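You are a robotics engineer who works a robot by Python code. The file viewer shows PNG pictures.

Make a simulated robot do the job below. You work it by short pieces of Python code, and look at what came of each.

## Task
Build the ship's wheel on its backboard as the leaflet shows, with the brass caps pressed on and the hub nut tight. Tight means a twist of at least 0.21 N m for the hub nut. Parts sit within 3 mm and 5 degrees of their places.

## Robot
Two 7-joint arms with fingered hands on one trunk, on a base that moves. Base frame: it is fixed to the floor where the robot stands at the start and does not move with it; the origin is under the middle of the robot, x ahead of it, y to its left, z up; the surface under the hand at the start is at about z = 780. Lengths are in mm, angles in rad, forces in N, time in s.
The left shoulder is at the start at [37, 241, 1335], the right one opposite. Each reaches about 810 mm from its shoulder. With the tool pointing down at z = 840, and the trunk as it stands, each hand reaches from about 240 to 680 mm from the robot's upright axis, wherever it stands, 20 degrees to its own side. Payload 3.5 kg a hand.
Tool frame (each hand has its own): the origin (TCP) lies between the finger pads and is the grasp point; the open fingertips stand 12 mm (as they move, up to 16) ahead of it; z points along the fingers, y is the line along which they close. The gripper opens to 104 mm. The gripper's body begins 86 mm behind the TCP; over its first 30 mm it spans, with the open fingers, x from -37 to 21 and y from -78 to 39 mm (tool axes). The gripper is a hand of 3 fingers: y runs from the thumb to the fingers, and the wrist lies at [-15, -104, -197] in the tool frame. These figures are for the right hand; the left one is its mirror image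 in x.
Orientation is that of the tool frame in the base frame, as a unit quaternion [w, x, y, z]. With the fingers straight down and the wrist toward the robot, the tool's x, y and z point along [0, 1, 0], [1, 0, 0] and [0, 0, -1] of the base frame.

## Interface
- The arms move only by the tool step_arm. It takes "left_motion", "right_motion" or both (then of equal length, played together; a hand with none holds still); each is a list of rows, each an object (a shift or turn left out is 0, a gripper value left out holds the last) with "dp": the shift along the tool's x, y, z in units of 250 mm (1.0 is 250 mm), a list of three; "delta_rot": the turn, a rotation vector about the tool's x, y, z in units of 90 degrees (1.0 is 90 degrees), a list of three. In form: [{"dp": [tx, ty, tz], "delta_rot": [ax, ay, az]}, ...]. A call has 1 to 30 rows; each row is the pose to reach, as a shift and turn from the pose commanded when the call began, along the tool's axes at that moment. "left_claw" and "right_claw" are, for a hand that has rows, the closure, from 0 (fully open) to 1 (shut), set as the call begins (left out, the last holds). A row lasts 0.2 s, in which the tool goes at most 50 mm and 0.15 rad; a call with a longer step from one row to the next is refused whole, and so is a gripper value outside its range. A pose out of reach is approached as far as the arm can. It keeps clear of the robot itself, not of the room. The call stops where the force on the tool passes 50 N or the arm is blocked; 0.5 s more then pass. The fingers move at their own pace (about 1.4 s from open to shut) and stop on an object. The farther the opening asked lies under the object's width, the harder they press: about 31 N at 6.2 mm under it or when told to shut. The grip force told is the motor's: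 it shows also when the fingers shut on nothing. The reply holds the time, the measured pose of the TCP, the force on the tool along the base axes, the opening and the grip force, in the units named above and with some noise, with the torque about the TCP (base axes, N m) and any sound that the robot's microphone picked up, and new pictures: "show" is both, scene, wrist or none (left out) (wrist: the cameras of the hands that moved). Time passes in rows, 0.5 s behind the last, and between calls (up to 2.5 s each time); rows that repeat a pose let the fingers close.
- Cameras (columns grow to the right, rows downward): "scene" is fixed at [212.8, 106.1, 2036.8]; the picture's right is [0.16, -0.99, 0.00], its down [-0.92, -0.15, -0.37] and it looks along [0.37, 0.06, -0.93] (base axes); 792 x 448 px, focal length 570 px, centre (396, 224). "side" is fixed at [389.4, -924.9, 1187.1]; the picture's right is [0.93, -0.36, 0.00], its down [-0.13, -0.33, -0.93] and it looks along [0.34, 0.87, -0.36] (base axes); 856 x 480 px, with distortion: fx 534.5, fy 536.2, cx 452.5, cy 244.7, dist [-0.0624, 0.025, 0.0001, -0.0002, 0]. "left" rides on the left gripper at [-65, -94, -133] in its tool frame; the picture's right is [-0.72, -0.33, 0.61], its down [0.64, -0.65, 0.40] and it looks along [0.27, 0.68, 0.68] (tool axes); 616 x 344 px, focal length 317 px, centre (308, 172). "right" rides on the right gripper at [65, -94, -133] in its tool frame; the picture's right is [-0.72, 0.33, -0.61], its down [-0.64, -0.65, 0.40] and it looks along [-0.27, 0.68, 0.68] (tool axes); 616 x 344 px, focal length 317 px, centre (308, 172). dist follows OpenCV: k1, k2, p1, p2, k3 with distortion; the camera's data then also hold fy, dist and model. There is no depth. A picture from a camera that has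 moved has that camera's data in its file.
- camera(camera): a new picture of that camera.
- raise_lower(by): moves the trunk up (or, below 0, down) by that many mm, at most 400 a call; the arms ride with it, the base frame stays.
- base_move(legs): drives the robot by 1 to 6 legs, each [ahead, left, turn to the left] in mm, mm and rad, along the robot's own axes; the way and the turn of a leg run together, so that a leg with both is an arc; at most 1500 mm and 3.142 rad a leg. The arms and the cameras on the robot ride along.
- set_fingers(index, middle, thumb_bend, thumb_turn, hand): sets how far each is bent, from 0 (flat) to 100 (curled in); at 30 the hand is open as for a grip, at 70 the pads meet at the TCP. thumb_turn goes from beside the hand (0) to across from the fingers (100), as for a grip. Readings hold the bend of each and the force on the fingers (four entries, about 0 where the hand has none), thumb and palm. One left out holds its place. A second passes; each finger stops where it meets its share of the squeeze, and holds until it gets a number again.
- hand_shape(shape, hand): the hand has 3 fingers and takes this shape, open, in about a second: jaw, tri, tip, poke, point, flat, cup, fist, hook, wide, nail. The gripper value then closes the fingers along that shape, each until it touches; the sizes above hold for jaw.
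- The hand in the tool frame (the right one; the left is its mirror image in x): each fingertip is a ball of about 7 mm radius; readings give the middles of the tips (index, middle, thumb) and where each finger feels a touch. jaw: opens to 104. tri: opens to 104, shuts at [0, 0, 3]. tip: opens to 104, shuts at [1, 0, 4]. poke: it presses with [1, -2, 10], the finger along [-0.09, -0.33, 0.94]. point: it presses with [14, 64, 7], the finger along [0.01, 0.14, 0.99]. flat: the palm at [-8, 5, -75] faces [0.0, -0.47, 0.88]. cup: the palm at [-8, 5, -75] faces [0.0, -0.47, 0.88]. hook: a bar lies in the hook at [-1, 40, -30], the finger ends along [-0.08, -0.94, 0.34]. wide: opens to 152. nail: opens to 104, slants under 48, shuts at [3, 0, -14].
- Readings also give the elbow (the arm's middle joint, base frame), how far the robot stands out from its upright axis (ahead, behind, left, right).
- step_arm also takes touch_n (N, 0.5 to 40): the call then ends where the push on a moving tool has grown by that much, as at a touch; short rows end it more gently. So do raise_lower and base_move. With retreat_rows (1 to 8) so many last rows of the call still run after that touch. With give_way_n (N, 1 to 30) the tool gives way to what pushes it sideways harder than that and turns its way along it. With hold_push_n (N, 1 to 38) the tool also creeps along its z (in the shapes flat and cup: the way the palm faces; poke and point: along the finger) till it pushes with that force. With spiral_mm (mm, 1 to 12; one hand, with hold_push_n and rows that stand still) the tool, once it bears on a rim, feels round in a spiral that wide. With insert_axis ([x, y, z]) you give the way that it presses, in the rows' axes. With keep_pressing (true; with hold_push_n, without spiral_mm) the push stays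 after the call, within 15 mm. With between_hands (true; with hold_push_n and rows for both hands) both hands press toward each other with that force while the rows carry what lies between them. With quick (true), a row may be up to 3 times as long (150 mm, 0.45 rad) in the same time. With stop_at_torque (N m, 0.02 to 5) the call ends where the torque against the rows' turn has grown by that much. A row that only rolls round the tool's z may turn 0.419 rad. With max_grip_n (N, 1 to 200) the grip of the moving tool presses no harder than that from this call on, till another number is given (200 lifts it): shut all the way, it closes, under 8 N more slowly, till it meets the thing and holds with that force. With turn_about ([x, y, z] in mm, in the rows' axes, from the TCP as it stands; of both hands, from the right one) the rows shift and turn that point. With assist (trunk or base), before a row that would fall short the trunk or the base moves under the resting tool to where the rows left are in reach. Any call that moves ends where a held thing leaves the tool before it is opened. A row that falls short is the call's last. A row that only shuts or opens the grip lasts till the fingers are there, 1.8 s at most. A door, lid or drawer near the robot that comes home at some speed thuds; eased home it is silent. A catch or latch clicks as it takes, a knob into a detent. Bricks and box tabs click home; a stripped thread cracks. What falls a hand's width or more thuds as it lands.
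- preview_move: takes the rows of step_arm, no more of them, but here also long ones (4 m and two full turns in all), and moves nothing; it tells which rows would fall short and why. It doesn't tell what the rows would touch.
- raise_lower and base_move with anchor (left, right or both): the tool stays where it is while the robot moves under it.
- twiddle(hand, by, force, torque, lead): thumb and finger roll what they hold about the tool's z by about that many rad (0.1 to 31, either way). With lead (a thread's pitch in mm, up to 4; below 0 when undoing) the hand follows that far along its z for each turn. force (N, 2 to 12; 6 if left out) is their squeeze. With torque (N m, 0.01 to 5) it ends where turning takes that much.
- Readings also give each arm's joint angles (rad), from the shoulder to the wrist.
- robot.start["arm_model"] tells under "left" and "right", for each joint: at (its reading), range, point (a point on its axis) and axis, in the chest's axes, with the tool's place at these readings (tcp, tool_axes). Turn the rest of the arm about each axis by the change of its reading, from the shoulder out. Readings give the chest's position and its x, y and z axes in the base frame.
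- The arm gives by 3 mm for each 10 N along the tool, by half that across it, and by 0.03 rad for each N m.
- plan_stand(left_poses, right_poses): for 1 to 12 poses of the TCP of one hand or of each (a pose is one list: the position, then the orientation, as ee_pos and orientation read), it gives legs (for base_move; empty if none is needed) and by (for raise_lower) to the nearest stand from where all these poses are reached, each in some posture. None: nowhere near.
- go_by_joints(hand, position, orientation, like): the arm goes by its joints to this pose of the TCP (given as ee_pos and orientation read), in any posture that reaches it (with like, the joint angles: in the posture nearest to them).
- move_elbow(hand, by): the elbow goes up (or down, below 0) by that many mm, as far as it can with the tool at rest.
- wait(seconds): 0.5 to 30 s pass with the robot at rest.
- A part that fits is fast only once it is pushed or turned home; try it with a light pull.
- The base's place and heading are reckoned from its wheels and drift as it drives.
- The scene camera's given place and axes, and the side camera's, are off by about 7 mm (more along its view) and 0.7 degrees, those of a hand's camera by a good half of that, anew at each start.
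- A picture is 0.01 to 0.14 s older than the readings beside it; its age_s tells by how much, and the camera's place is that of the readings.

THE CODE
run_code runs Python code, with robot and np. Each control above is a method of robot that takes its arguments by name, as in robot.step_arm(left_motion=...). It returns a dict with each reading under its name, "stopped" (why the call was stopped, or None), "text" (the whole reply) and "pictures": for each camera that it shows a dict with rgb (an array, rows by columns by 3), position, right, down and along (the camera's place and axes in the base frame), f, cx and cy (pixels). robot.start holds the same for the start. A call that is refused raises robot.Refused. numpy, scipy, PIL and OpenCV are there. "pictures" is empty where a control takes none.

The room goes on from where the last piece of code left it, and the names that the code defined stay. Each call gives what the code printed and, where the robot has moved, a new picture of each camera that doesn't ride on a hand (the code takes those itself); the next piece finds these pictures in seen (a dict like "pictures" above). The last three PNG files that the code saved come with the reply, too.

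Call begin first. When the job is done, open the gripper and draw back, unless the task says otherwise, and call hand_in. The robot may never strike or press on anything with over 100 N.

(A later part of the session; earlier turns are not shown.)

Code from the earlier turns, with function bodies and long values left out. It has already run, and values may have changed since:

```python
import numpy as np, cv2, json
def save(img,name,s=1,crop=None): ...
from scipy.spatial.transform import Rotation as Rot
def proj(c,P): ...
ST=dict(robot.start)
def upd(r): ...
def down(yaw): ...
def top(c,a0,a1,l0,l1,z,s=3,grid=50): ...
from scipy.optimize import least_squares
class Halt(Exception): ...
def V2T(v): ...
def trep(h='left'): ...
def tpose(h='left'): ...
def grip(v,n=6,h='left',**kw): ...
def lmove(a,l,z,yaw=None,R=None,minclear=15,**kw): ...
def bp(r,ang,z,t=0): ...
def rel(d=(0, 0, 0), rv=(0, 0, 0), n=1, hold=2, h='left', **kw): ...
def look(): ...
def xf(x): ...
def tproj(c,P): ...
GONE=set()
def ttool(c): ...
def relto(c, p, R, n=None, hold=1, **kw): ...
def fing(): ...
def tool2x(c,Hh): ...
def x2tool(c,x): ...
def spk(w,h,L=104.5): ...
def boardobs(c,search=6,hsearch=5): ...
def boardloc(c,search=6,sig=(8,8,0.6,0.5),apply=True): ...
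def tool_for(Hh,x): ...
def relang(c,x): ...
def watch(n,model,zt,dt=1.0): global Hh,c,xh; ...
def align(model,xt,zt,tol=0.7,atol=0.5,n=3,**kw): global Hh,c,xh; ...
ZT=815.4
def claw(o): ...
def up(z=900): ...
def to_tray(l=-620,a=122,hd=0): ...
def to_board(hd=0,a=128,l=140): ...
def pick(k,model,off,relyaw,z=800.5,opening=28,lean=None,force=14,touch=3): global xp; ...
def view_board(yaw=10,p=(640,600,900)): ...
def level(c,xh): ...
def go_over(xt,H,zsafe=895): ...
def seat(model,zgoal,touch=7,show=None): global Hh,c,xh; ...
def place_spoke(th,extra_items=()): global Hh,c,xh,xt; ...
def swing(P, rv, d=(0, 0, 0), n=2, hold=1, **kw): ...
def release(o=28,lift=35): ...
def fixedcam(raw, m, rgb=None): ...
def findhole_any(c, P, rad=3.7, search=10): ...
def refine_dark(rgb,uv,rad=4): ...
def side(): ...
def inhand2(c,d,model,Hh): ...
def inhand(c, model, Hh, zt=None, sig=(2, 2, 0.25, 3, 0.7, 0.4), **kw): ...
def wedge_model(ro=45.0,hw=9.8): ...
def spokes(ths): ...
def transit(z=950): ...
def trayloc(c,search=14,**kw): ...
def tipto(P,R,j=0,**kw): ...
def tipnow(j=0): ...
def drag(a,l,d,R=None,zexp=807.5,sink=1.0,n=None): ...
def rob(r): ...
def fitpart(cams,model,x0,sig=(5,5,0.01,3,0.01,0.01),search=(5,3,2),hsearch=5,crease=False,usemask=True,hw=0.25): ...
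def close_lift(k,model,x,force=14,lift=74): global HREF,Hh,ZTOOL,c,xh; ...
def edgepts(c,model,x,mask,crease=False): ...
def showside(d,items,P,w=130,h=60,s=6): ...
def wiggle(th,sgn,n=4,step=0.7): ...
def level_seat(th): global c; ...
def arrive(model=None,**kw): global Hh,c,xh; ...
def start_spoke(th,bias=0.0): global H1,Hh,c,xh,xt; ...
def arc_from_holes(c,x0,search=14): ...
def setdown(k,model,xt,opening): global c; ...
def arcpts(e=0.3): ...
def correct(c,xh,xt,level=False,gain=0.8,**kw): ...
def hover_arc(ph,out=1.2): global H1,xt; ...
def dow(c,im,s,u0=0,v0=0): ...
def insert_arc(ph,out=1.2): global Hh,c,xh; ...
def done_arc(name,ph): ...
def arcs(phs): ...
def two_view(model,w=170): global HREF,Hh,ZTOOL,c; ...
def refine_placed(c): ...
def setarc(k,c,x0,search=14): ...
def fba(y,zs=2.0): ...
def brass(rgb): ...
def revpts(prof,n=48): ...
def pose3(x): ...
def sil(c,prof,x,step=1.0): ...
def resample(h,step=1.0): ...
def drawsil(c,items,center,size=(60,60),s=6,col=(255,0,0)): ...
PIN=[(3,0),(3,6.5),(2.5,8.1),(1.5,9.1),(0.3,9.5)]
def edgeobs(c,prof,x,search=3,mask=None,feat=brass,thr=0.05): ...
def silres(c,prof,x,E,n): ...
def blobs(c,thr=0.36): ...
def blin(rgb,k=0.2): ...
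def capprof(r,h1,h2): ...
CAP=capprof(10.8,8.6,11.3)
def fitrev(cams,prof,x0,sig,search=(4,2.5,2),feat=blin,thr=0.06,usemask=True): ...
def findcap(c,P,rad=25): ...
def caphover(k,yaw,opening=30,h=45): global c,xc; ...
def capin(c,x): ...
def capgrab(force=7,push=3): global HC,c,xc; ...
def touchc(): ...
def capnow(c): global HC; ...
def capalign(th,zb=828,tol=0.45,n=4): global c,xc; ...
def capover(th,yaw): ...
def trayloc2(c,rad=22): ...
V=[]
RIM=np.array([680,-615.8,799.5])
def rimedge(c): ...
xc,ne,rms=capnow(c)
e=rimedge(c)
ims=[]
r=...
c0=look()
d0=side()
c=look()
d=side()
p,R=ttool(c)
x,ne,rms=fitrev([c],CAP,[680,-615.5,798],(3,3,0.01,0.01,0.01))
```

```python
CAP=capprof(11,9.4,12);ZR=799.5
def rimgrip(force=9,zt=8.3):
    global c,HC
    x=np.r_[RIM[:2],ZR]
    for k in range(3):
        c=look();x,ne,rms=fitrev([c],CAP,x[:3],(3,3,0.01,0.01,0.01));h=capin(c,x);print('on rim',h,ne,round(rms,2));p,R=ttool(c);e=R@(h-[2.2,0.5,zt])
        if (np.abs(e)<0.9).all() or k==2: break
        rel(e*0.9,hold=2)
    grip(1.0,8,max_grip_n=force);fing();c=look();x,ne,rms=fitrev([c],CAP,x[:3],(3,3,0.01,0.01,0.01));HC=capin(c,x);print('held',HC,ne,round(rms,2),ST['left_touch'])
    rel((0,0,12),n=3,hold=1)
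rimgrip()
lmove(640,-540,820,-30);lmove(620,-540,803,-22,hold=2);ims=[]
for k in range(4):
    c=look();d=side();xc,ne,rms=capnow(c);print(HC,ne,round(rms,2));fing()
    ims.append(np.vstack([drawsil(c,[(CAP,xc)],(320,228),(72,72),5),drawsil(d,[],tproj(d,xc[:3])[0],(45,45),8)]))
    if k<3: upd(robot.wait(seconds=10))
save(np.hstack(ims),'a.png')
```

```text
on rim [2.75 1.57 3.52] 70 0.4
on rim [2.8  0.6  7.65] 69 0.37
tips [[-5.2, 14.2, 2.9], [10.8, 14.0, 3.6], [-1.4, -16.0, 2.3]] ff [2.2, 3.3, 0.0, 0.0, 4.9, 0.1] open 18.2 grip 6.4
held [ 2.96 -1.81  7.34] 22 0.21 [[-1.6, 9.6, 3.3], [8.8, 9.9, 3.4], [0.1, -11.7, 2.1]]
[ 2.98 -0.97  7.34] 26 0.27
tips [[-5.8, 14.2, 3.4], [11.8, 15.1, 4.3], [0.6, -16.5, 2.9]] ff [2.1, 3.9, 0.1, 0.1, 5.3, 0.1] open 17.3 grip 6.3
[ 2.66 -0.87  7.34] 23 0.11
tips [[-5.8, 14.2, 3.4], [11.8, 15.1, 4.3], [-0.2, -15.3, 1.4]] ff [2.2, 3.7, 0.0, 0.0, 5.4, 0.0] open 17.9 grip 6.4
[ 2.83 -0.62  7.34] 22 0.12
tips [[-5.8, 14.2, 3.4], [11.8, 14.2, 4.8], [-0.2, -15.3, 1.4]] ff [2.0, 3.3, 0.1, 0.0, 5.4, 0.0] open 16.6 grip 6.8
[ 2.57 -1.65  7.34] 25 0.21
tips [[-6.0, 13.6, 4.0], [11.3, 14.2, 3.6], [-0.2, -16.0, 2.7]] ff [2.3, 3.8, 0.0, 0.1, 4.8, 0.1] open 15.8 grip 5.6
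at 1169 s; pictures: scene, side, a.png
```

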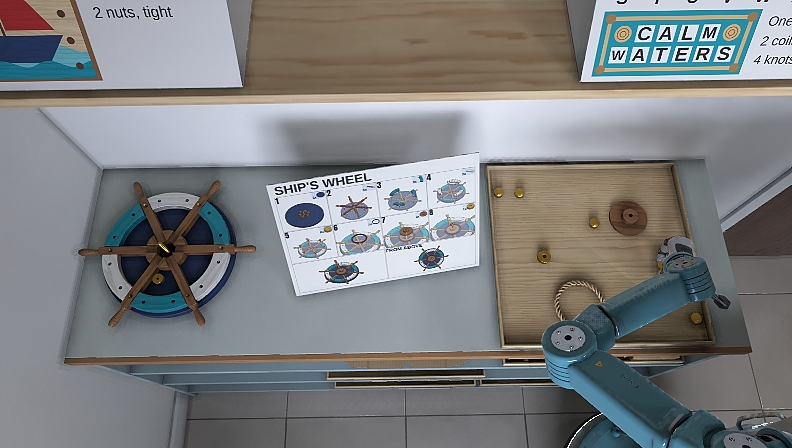

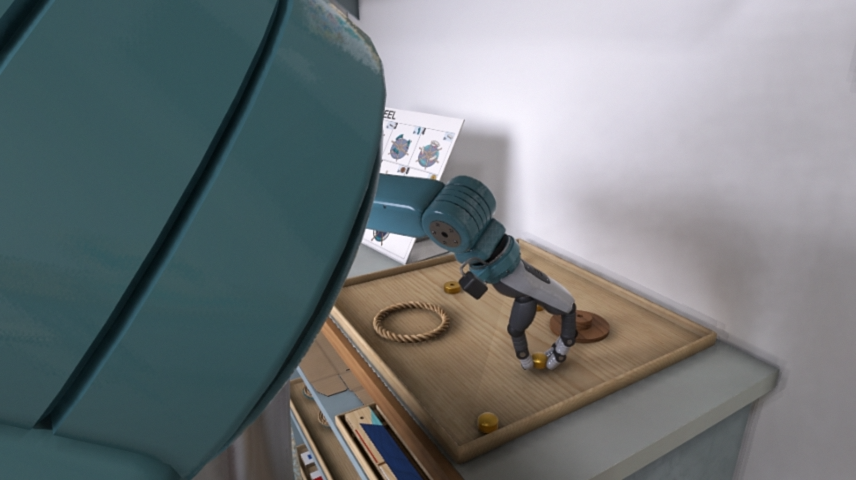

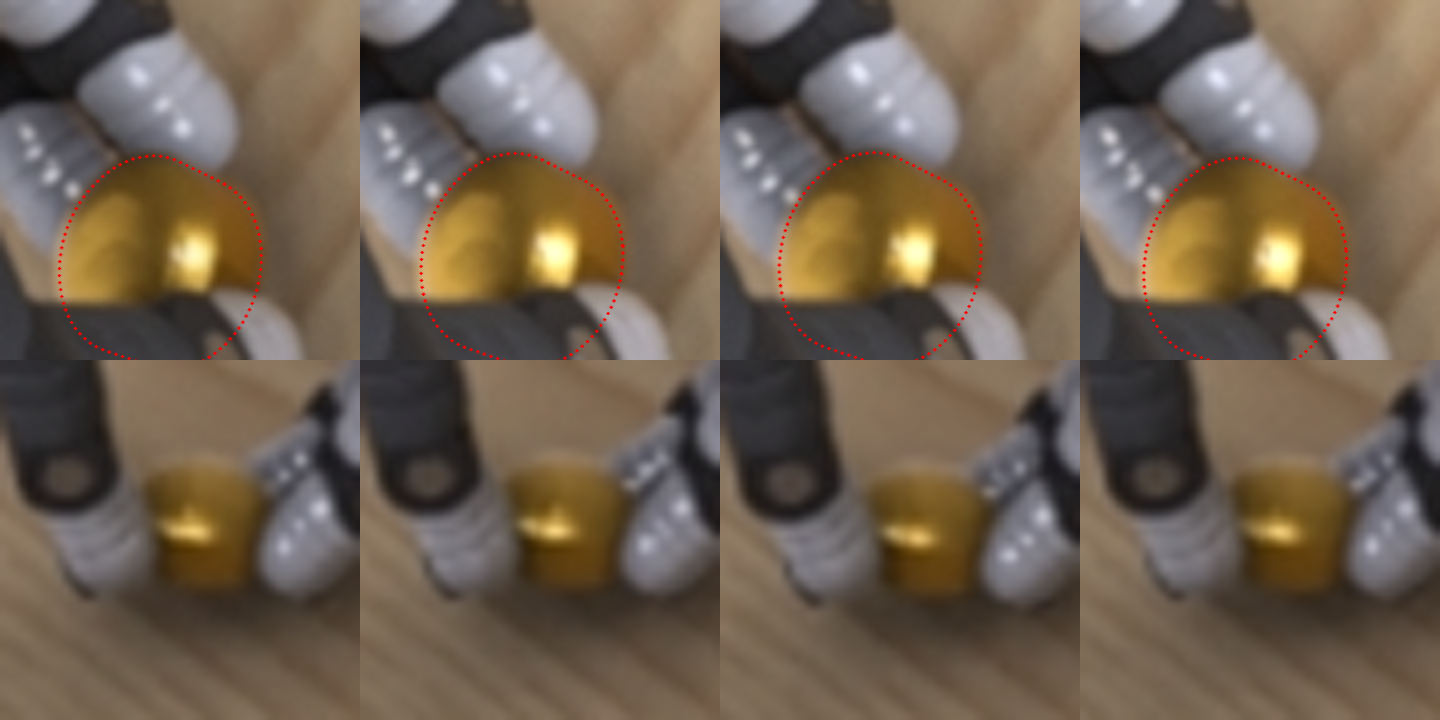

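```python
ims=[]
for yaw in (-22,20):
    lmove(600,-560,830,yaw,hold=2);c=look();d=side();xc,ne,rms=capnow(c)
    uv=tproj(d,xc[:3]+[0,0,6])[0];ims.append(drawsil(d,[],uv,(40,40),12));ims.append(drawsil(d,[(CAP,xc)],uv,(40,40),12))
save(np.hstack(ims[:2]+ims[2:3]),'a.png')
up(930);to_board();fing();lmove(560,560,880,0,hold=2);c=look();boardloc(c,14);c=look();boardloc(c,4);xc,ne,rms=capnow(c);print(HC,ne,rms);fing()
save(c['rgb'],'b.png',2)
```

```text
base [132.12 146.27  -0.33] None 
tips [[-6.6, 14.1, 4.4], [12.2, 12.5, 3.8], [-0.2, -16.2, 3.6]] ff [3.7, 3.7, 0.0, 0.1, 4.9, 0.0] open 15.8 grip 6.3
boardloc ['T10', 'T11', 'T30', 'T31', 'W30', 'W31', 'W21'] y [ 7.31  1.68 -0.01  0.04] res [0.1 0.1 0.  0.  0.1 0.1 0.2]
boardloc ['T10', 'T11', 'T30', 'T31', 'W30', 'W31', 'W21'] y [ 0.01  0.01 -0.01  0.  ] res [0.1 0.1 0.  0.  0.1 0.1 0.2]
[ 0.84 -1.31  7.34] 27 0.18474247335111765
tips [[-6.6, 14.1, 4.4], [10.9, 12.5, 4.0], [0.3, -15.8, 1.9]] ff [4.0, 3.8, 0.1, 0.0, 4.8, 0.0] open 17.4 grip 6.1
at 1180 s; pictures: scene, side, a.png, b.png
```

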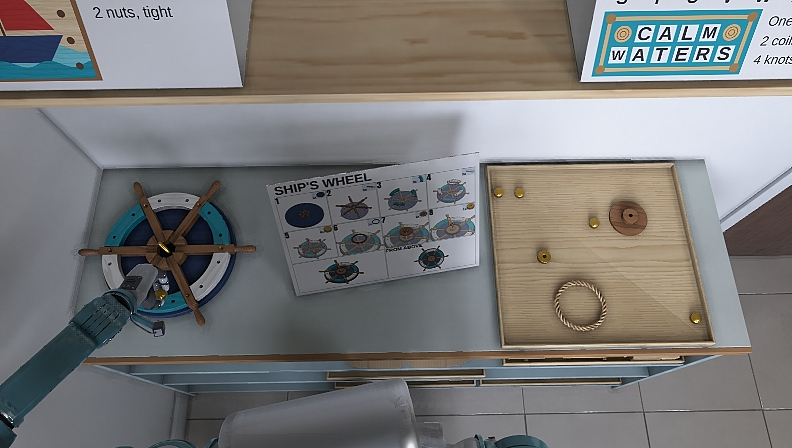

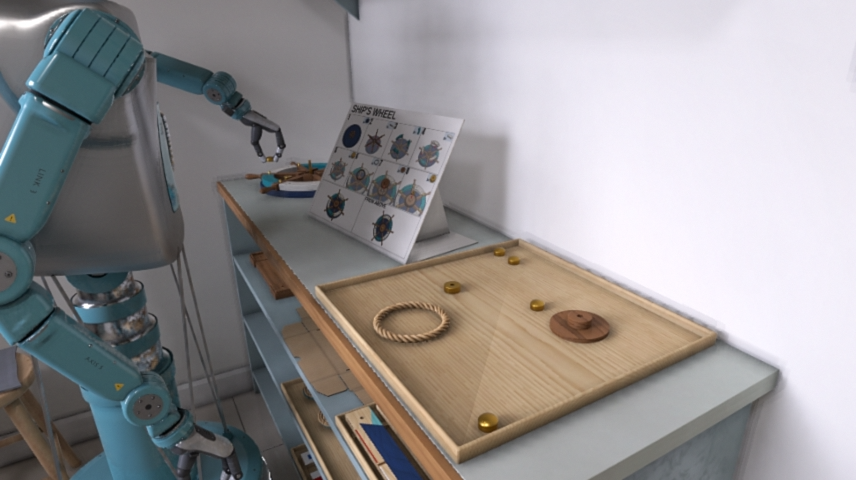

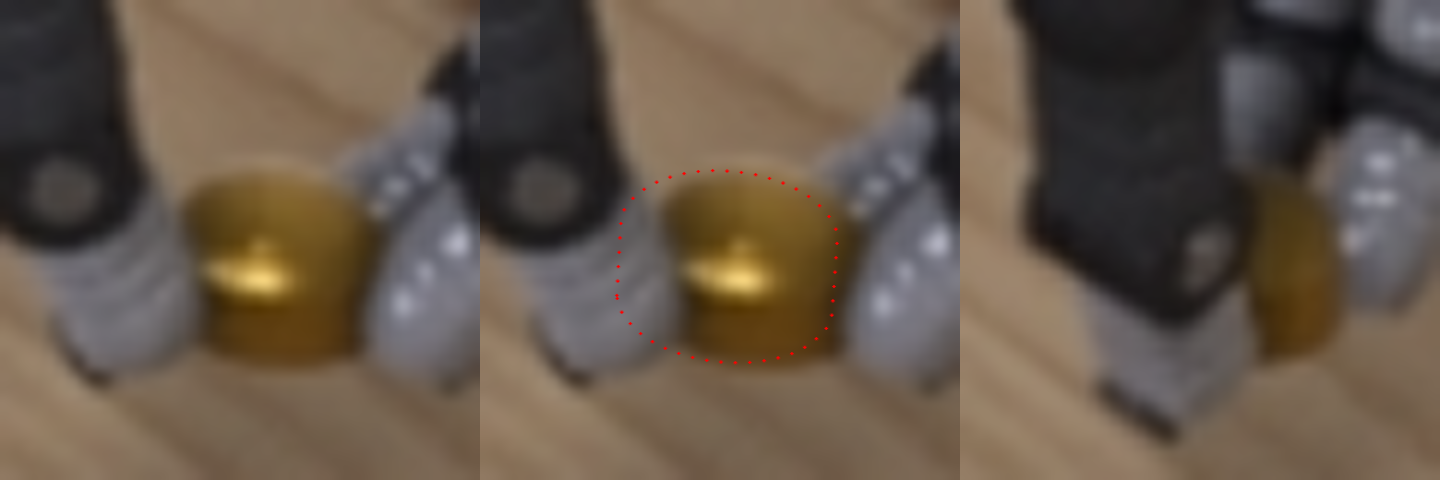

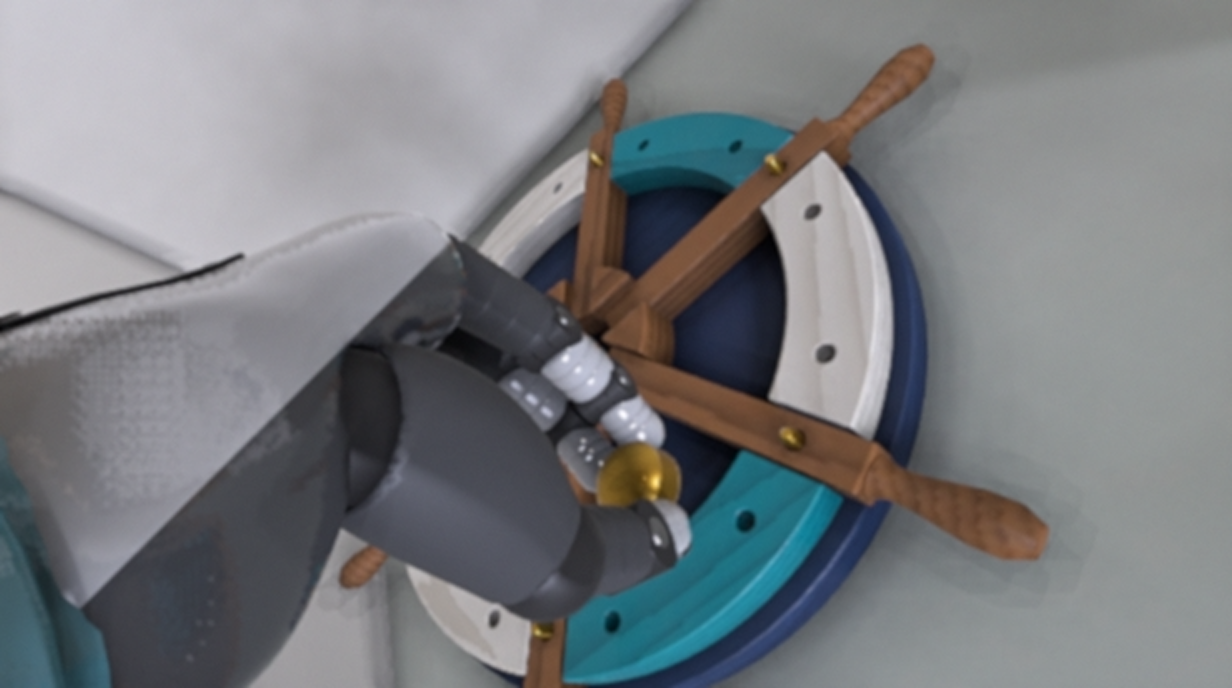

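```python
def tcentre():
    T=np.array(ST['left_touch'],float)
    if T.shape!=(3,3): return None
    s=least_squares(lambda y:np.linalg.norm(T[:,:2]-y,axis=1)-10.8,[2,0]);return s.x
def capover(th,yaw):
    R=down(yaw);p=bp(125,th,830)-R@HC
    lmove(p[0],p[1],max(865,min(880,tpose()[0][2])),R=R);lmove(p[0],p[1],860,R=R,hold=2);c=look();boardloc(c,4);im=drawsil(c,[(PIN,bp(125,th,ZT))],(335,232),(110,100),5)
    relto(c,p,R,hold=2);return im
im=capover(-150,0);capalign(-150,829);print(tcentre(),ST['left_touch'])
d=side();save(np.hstack([im,drawsil(c,[(CAP,xc),(PIN,bp(125,-150,ZT))],(335,232),(110,100),5),drawsil(d,[],tproj(d,xc[:3])[0],(40,50),10)]),'a.png')
```

```text
boardloc ['T10', 'T11', 'T30', 'W11', 'W30', 'W31', 'W21'] y [0.22 0.53 0.19 0.07] res [0.1 0.3 0.1 0.2 0.2 0.  0.2]
boardloc ['T10', 'T11', 'W30', 'W31', 'W21'] y [-0.48 -0.67  0.09 -0.09] res [0.  0.3 0.1 0.1 0.4]
err [ 0.86 -0.11 -1.25] HC [ 0.94 -1.16  7.34] 26 0.27
boardloc ['T10', 'T11', 'W30', 'W31', 'W21'] y [-0.61 -0.18 -0.44  0.01] res [0.2 0.3 0.1 0.1 0.4]
err [-0.12 -0.12 -0.01] HC [ 0.97 -1.33  7.34] 25 0.26
[0.09 1.06] [[-3.4, 11.7, 3.8], [6.4, 10.0, 4.6], [1.0, -10.2, 3.0]]
at 1183 s; pictures: scene, side, a.png
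```

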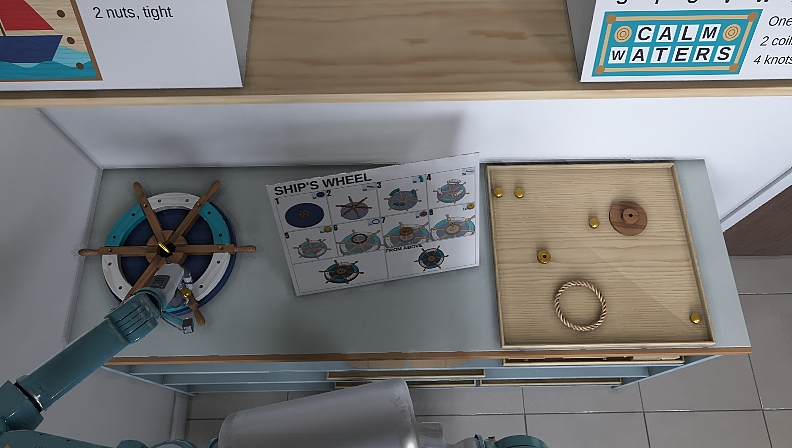

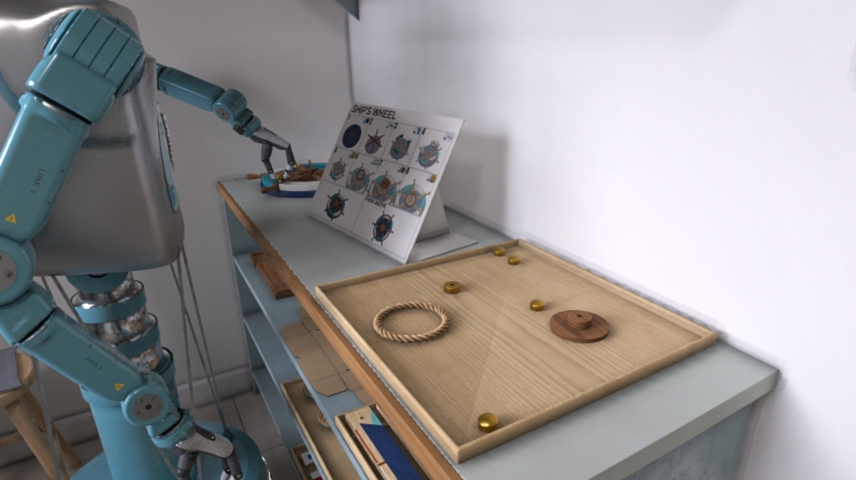

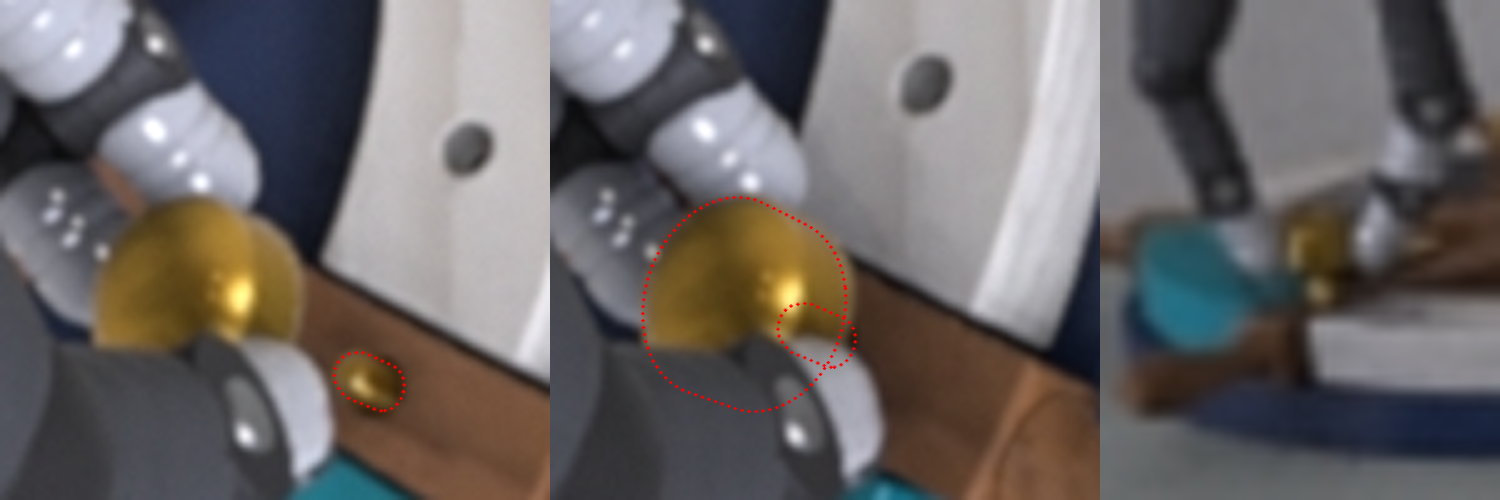

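```python
def thumbmask(c):
    p,R=c['tool'];m=np.zeros((344,616),np.uint8);Tb=np.array(c['tips'][2])
    cv2.fillPoly(m,[np.array([(0,150),(200,100),(232,112),(240,175),(275,215),(295,260),(270,322),(170,275),(140,344),(0,344)])],1)
    def cap(P,Q,r0,r1):
        for s in np.linspace(0,1,12):
            X=p+R@(P+(Q-P)*s);uv=proj(c,X)[0];d=(X-c['position'])@c['along']
            cv2.circle(m,(int(round(uv[0])),int(round(uv[1]))),int((r0+(r1-r0)*s)*317/d+1.5),1,-1)
    k1=Tb+[0,-6,-18];cap(Tb,k1,9,9.5);cap(k1,np.array([0,Tb[1]*0.4-32,-55]),9.5,13)
    return m
c['m2']=thumbmask(c);p,R=ttool(c)
xa,ne,rms=fitrev(c,CAP,xc,(2,2,0.01,0.01,0.01));print(capin(c,xa),ne,rms)
xb,ne,rms=fitrev(c,CAP,xc,(2,2,0.7,8,8));print(capin(c,xb),xb[3:],ne,rms)
E,n=edgeobs(c,CAP,xb,2,c['m2'],blin,0.06)
im=[drawsil(c,[(CAP,x)],(320,226),(64,64),10) for x in (xa,xb)]
for u in E: cv2.circle(im[1],(int((u[0]-288+.5)*10),int((u[1]-194+.5)*10)),2,(0,255,0),-1)
save(np.hstack(im),'a.png')
```

```text
[ 0.79 -1.62  7.34] 74 0.3602934439992685
[ 0.91 -1.51  7.68] [-0.94  4.34] 75 0.21974955277660452
at 1183 s; pictures: a.png
```

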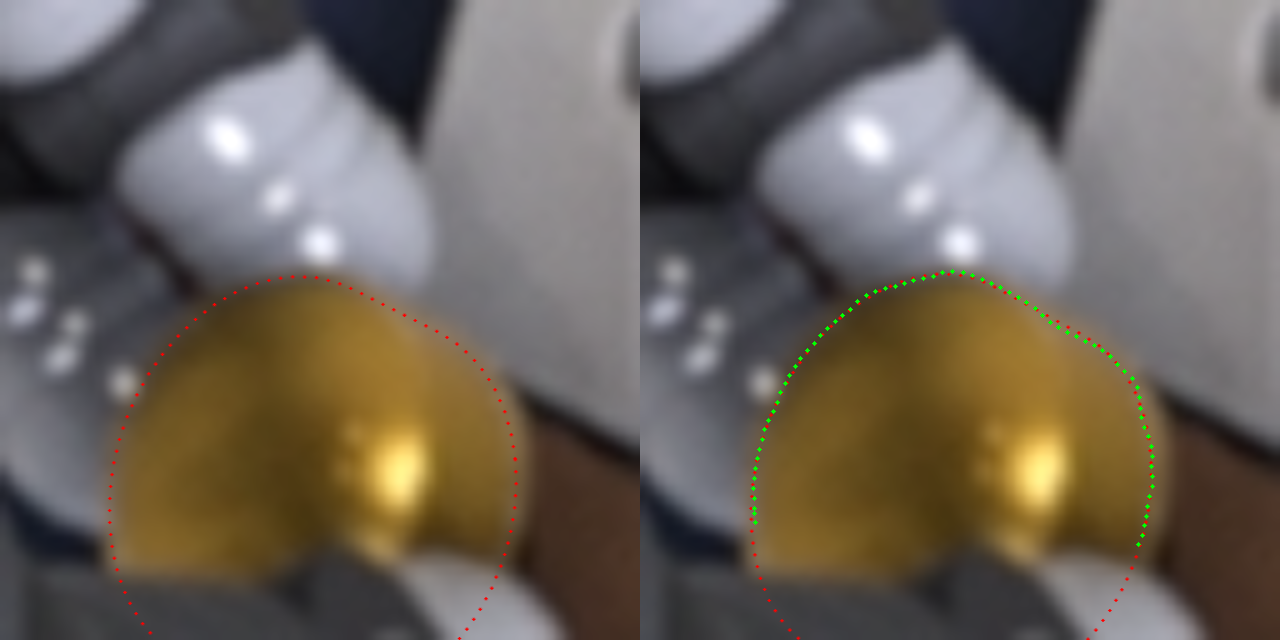

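```python
def capnow(c):
    global HC
    c['m2']=thumbmask(c)
    p,R=ttool(c);x,ne,rms=fitrev(c,CAP,p+R@HC,(2,2,0.01,3,3))
    if ne<30: raise Halt('cap not seen in hand')
    HC=capin(c,x);return x,ne,rms
r=rel((0,0,-8.5),n=8,hold=0,touch_n=2.5);print(bool(r['stopped']));trep();r=upd(robot.wait(seconds=0.5));print(V2T(r['left_mean force']));fing()
c=look();boardloc(c,4);xc,ne,rms=capnow(c);print(xc,bp(125,-150,ZT),HC,ne,rms)
d=side();save(np.hstack([drawsil(c,[(CAP,xc)],(335,232),(110,100),5),drawsil(d,[],tproj(d,xc[:3])[0],(40,50),10)]),'a.png')
```

```text
True
p [568.6  525.18 830.  ] yaw -0.2 z [-0.  0. -1.] F [0.06 0.29 0.  ] T [-0.01  0.01  0.03] open 14.8 grip 6.3 elb [ 248.  679. 1140.]
[-0.5  -0.36 -0.71]
tips [[-6.6, 14.1, 4.4], [12.2, 12.7, 3.7], [0.0, -16.1, 3.2]] ff [4.2, 2.9, 0.1, 0.0, 5.0, 0.1] open 14.8 grip 6.1
boardloc ['T10', 'T11', 'W30', 'W31', 'W21'] y [1.14 0.28 0.62 0.01] res [0.1 0.3 0.2 0.1 0.4]
[565.17 525.38 822.43  -3.78   5.26] [565.81 525.28 815.4 ] [ 0.61 -1.86  7.34] 74 0.2212933105277996
at 1186 s; pictures: scene, side, a.png
```

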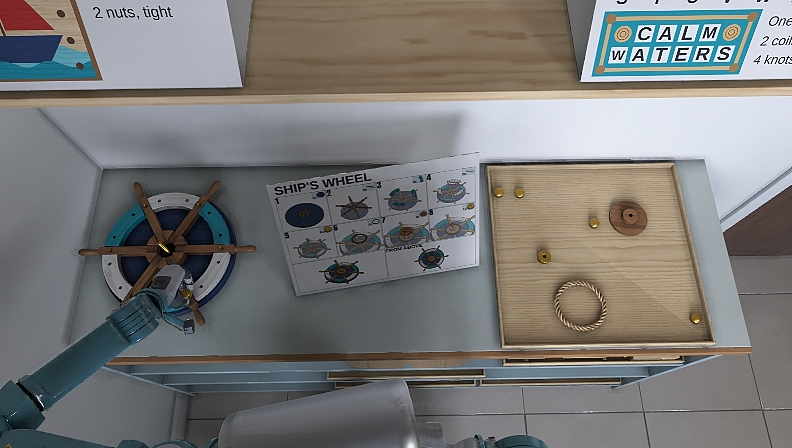

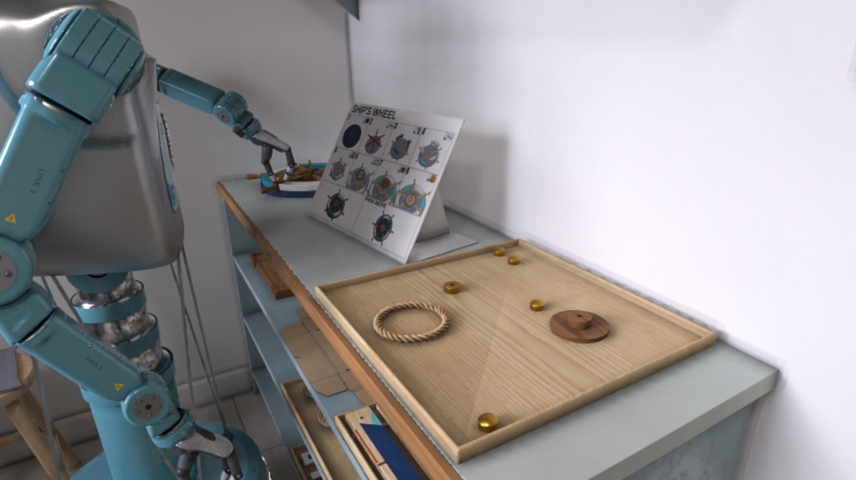

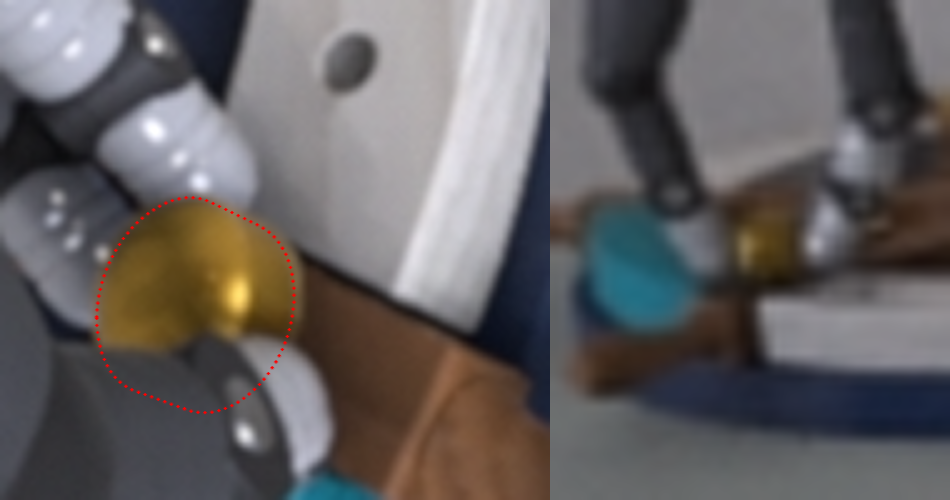

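```python
def snd(r): return [l for l in r['text'].split('\n') if 'sound' in l.lower() or 'stop' in l or 'click' in l or 'hear' in l]
r=rel((0,0,0),n=1,hold=5,hold_push_n=5);print(snd(r));trep();fing();print(ST['left_touch'])
c=look();boardloc(c,4);xc,ne,rms=capnow(c);print(xc,bp(125,-150,ZT),HC,ne,rms)
d=side();save(np.hstack([drawsil(c,[(CAP,xc)],(335,232),(110,100),5),drawsil(d,[],tproj(d,xc[:3])[0],(40,50),10)]),'a.png')
```

```text
[]
p [566.5  525.22 827.4 ] yaw -0.3 z [ 0.    0.01 -1.  ] F [-0.66  0.25  4.2 ] T [0.03 0.01 0.03] open 15.5 grip 9.1 elb [ 248.  682. 1140.]
tips [[-6.9, 13.0, 2.9], [11.3, 13.0, 4.4], [0.0, -16.1, 3.2]] ff [6.0, 6.7, 0.0, 0.1, 10.0, 0.1] open 15.5 grip 9.1
[[-3.9, 10.8, 3.8], [7.1, 10.4, 5.4], [0.2, -13.6, 4.6]]
boardloc ['T10', 'T11', 'W30', 'W31', 'W21'] y [-0.87  0.16  0.58 -0.02] res [0.1 0.1 0.1 0.1 0.3]
[565.26 525.49 820.53  -2.19   4.84] [565.81 525.28 815.4 ] [ 0.79 -2.09  7.34] 72 0.2171961832357874
at 1188 s; pictures: scene, side, a.png
```

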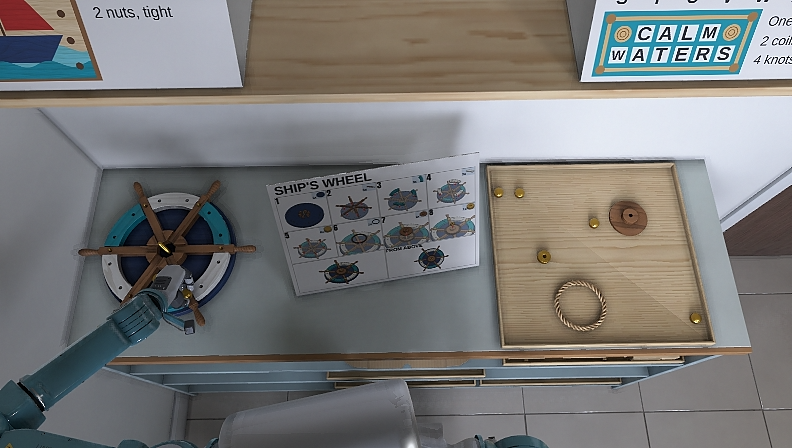

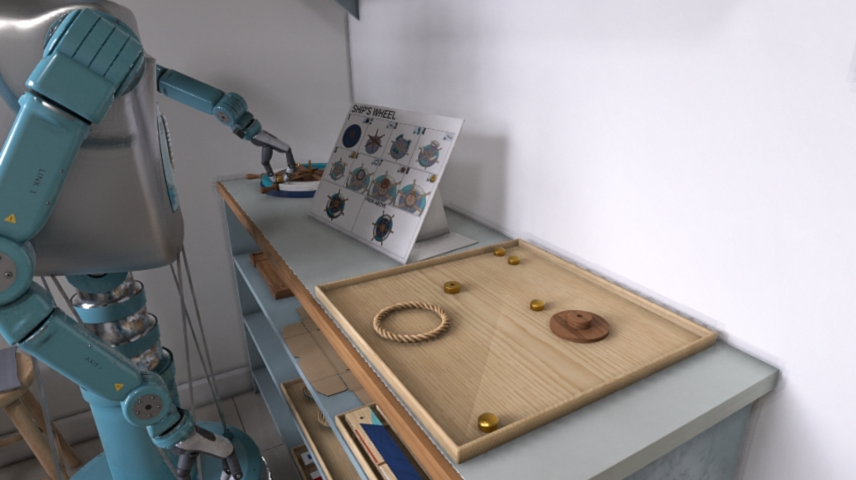

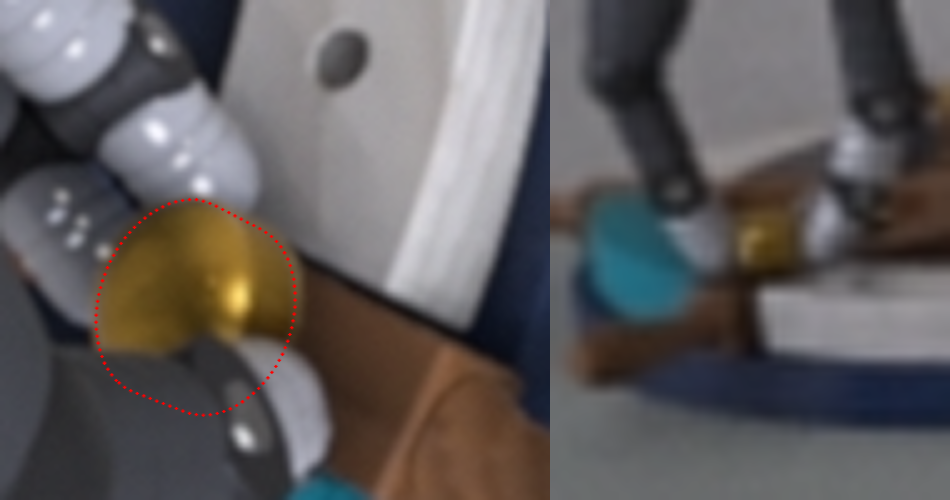

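```python
rel((0,0,1.5),hold=1);r=grip(claw(30),5);print(snd(r));c0=look()
rel((0,0,30),n=4,hold=2);c=look();boardloc(c,4);P=bp(125,-150,ZT)
def capheight(c,th):
    c['m2']=thumbmask(c);P=bp(125,th,ZT+2)
    x,ne,rms=fitrev(c,CAP,P,(0.3,0.3,4,0.5,0.5),search=(6,3,2));print('cap',th,'offset',x[:3]-bp(125,th,ZT),x[3:],ne,round(rms,2));return x
x=capheight(c,-150);d=side()
save(np.hstack([drawsil(c0,[],(335,232),(110,100),5),drawsil(c,[(CAP,x)],(335,232),(110,100),5),drawsil(d,[],tproj(d,xc[:3])[0],(40,50),10)]),'a.png')
```

```text
[]
boardloc ['T10', 'T11', 'W11', 'W30', 'W31', 'W21'] y [-0.42  0.35  0.43  0.05] res [0.1 0.1 0.  0.1 0.1 0.2]
cap -150 offset [ 0.84  0.91 -1.05] [-0.12  3.03] 81 0.31
at 1192 s; pictures: scene, side, a.png
```

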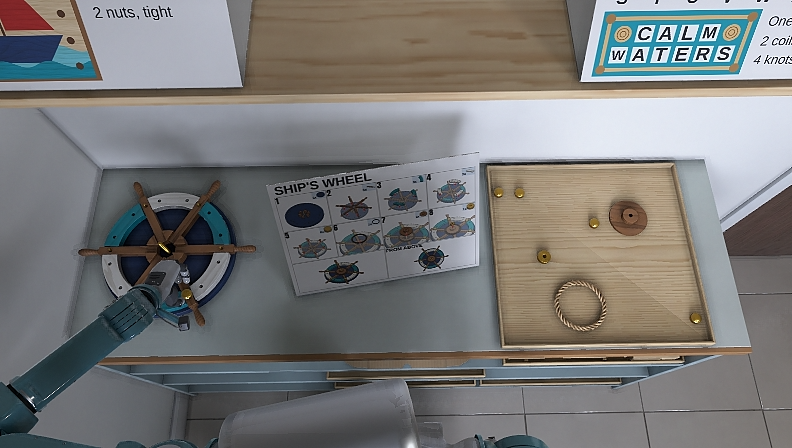

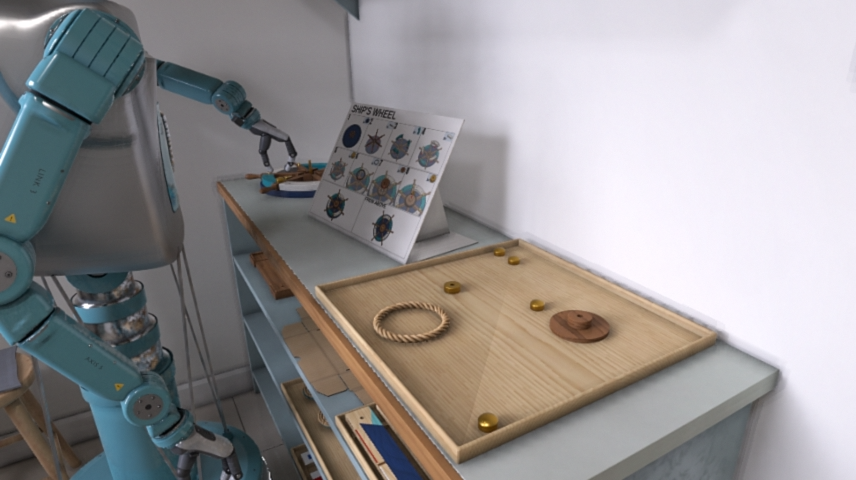

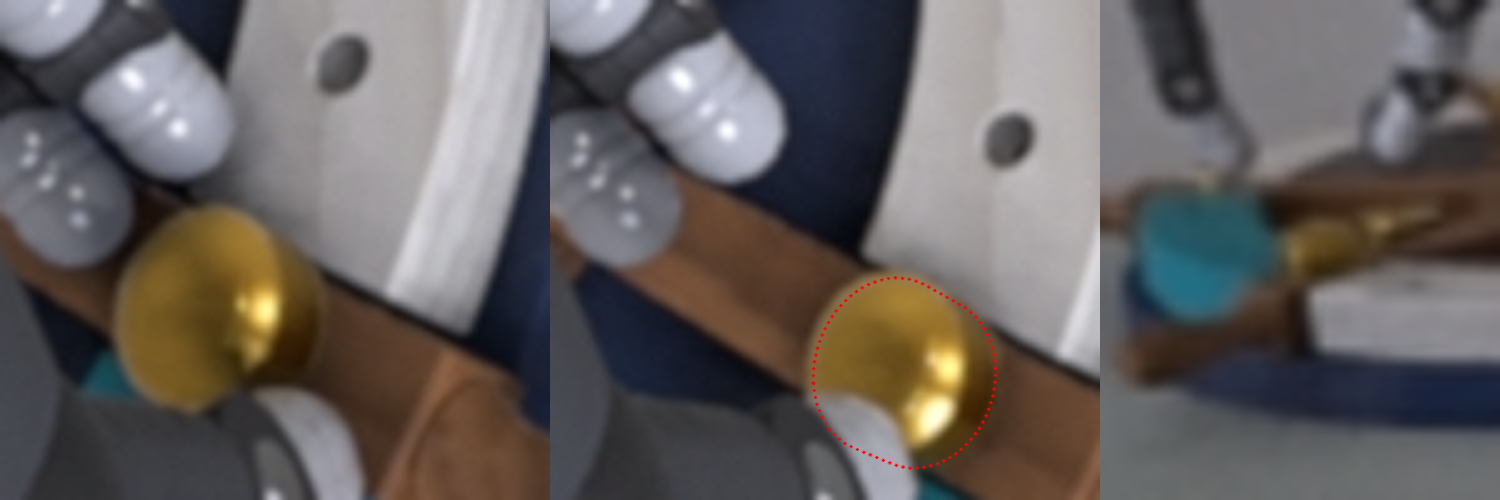

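```python
up(880);upd(robot.hand_shape(shape='poke',hand='left'));fing()
FD=np.array([0.09,-0.33,0.94]);FD/=np.linalg.norm(FD)
def Rpoke(yaw):
    ax=np.cross(FD,[0,0,1.]);return down(yaw)@Rot.from_rotvec(ax/np.linalg.norm(ax)*np.arccos(FD[2])).as_matrix()
R=Rpoke(0);print(R@FD)
P=bp(125,-150,ZT+12+7)
tipto(P+[0,0,25],R);tipto(P+[0,0,6],R,hold=2);c=look();boardloc(c,4);p,R1=ttool(c);t=p+R1@np.array(ST['left_fingertips'][0]);print(t,P)
save(drawsil(c,[(CAP,bp(125,-150,ZT))],(320,232),(160,130),5),'a.png')
```

```text
tips [[-1.3, 5.6, 4.1], [9.6, -2.3, -42.3], [-11.1, -0.2, -38.2]] ff [0.0, 0.0, 0.2, 0.0, 0.0, 0.1] open 0.0 grip 0.0
[ 0. -0. -1.]
boardloc ['T10', 'T11', 'T30', 'W11', 'W30', 'W31', 'W21'] y [-0.16 -0.04  0.67  0.1 ] res [0.2 0.1 1.2 0.2 0.2 0.  0. ]
[565.06 524.4  840.49] [565.81 525.28 834.4 ]
at 1196 s; pictures: scene, side, a.png
```

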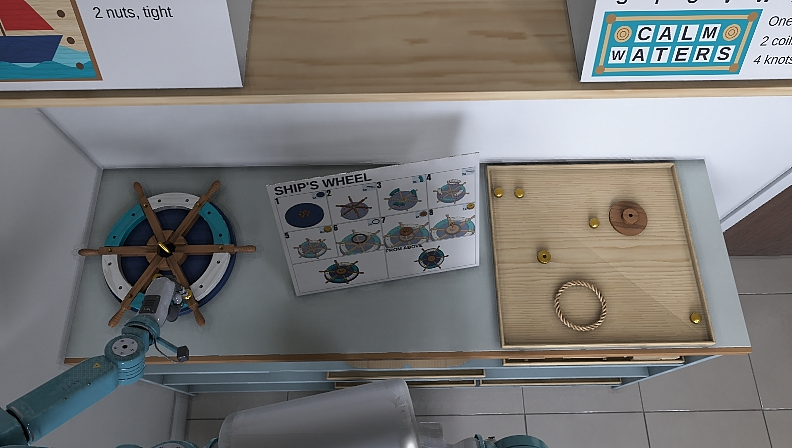

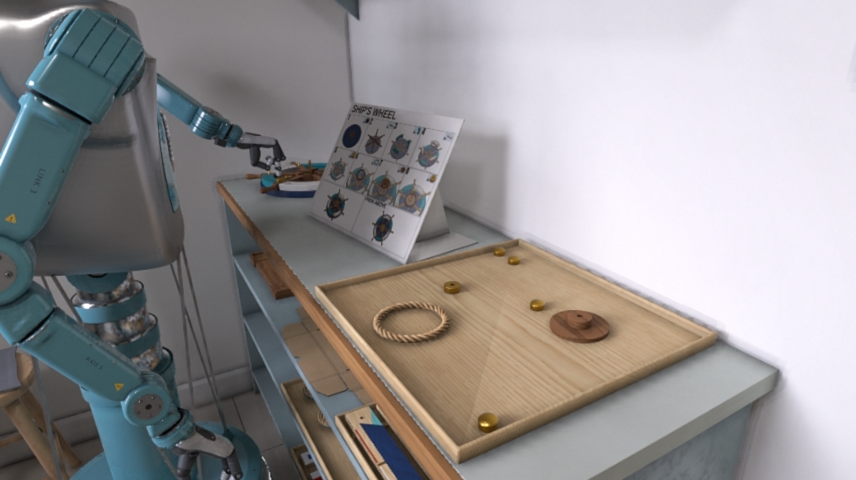

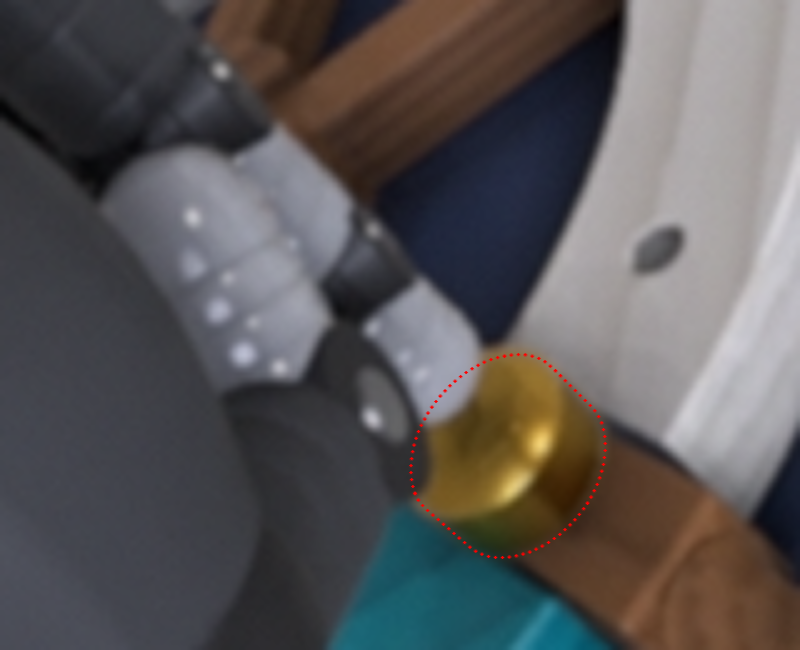

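```python
rel((P-t)*[1,1,0],hold=1)
r=rel((0,0,-10),n=6,hold=0,touch_n=3);print(bool(r['stopped']),tipnow(),snd(r))
for F in (5,12,20,28,5):
    r=rel((0,0,0),n=1,hold=6,hold_push_n=F);print(F,tpose()[0],tipnow(),V2T(r['left_wrist_force']),ST['left_finger forces'],snd(r))
rel((0,0,8),n=2,hold=2);c=look();boardloc(c,4)
save(drawsil(c,[(CAP,bp(125,-150,ZT))],(320,232),(160,130),5),'a.png');print(r['text'][:300])
```

```text
True [567.85 526.57 834.52] ["stopped in row 6 (left hand): the force on the tool changed by as much as was asked; the commanded pose now lies on the row's line, as far along as the tool got"]
5 [566.52 528.96 836.6 ] [567.4  526.39 833.96] [1.07 0.69 5.3 ] [5.9, 0.0, 0.0, 0.1, 0.0, 0.1] []
12 [567.   528.34 836.6 ] [566.75 526.86 833.55] [ 1.42  1.33 14.  ] [13.0, 0.0, 0.0, 0.0, 0.1, 0.0] ['heard: snap']
20 [566.5  528.86 838.6 ] [568.68 526.42 836.54] [-1.88  0.31 19.8 ] [17.9, 0.1, 0.0, 0.0, 0.1, 0.0] []
28 [567.73 527.47 837.  ] [569.13 525.64 834.8 ] [-2.68  1.3  29.9 ] [27.7, 0.1, 0.1, 0.1, 0.0, 0.1] []
5 [568.74 529.29 837.7 ] [568.22 527.69 835.41] [5.51 0.85 5.8 ] [7.1, 0.1, 0.0, 0.1, 0.0, 0.0] []
boardloc ['T10', 'T11', 'T30', 'W11', 'W30', 'W31'] y [ 0.47 -0.62  0.47 -0.04] res [0.2 0.2 0.2 0.1 0.2 0. ]
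time_s: 1207.5
left_ee_pos: [411.0, 619.1, 837.7]
left_orientation: [0.144, 0.618, 0.766, 0.107]
left_wrist_force: [5.2, 2.0, 5.8]
left_mean force: [2.08, 0.6, 8.08]
left_torque: [0.02, -0.09, 0.0]
left_opening: 0.0
left_gripper_force: 0.1
left_shape: poke
left_bend: [72.0, 93.0, 100.0, 100.0]
left_
at 1209 s; pictures: scene, side, a.png
```

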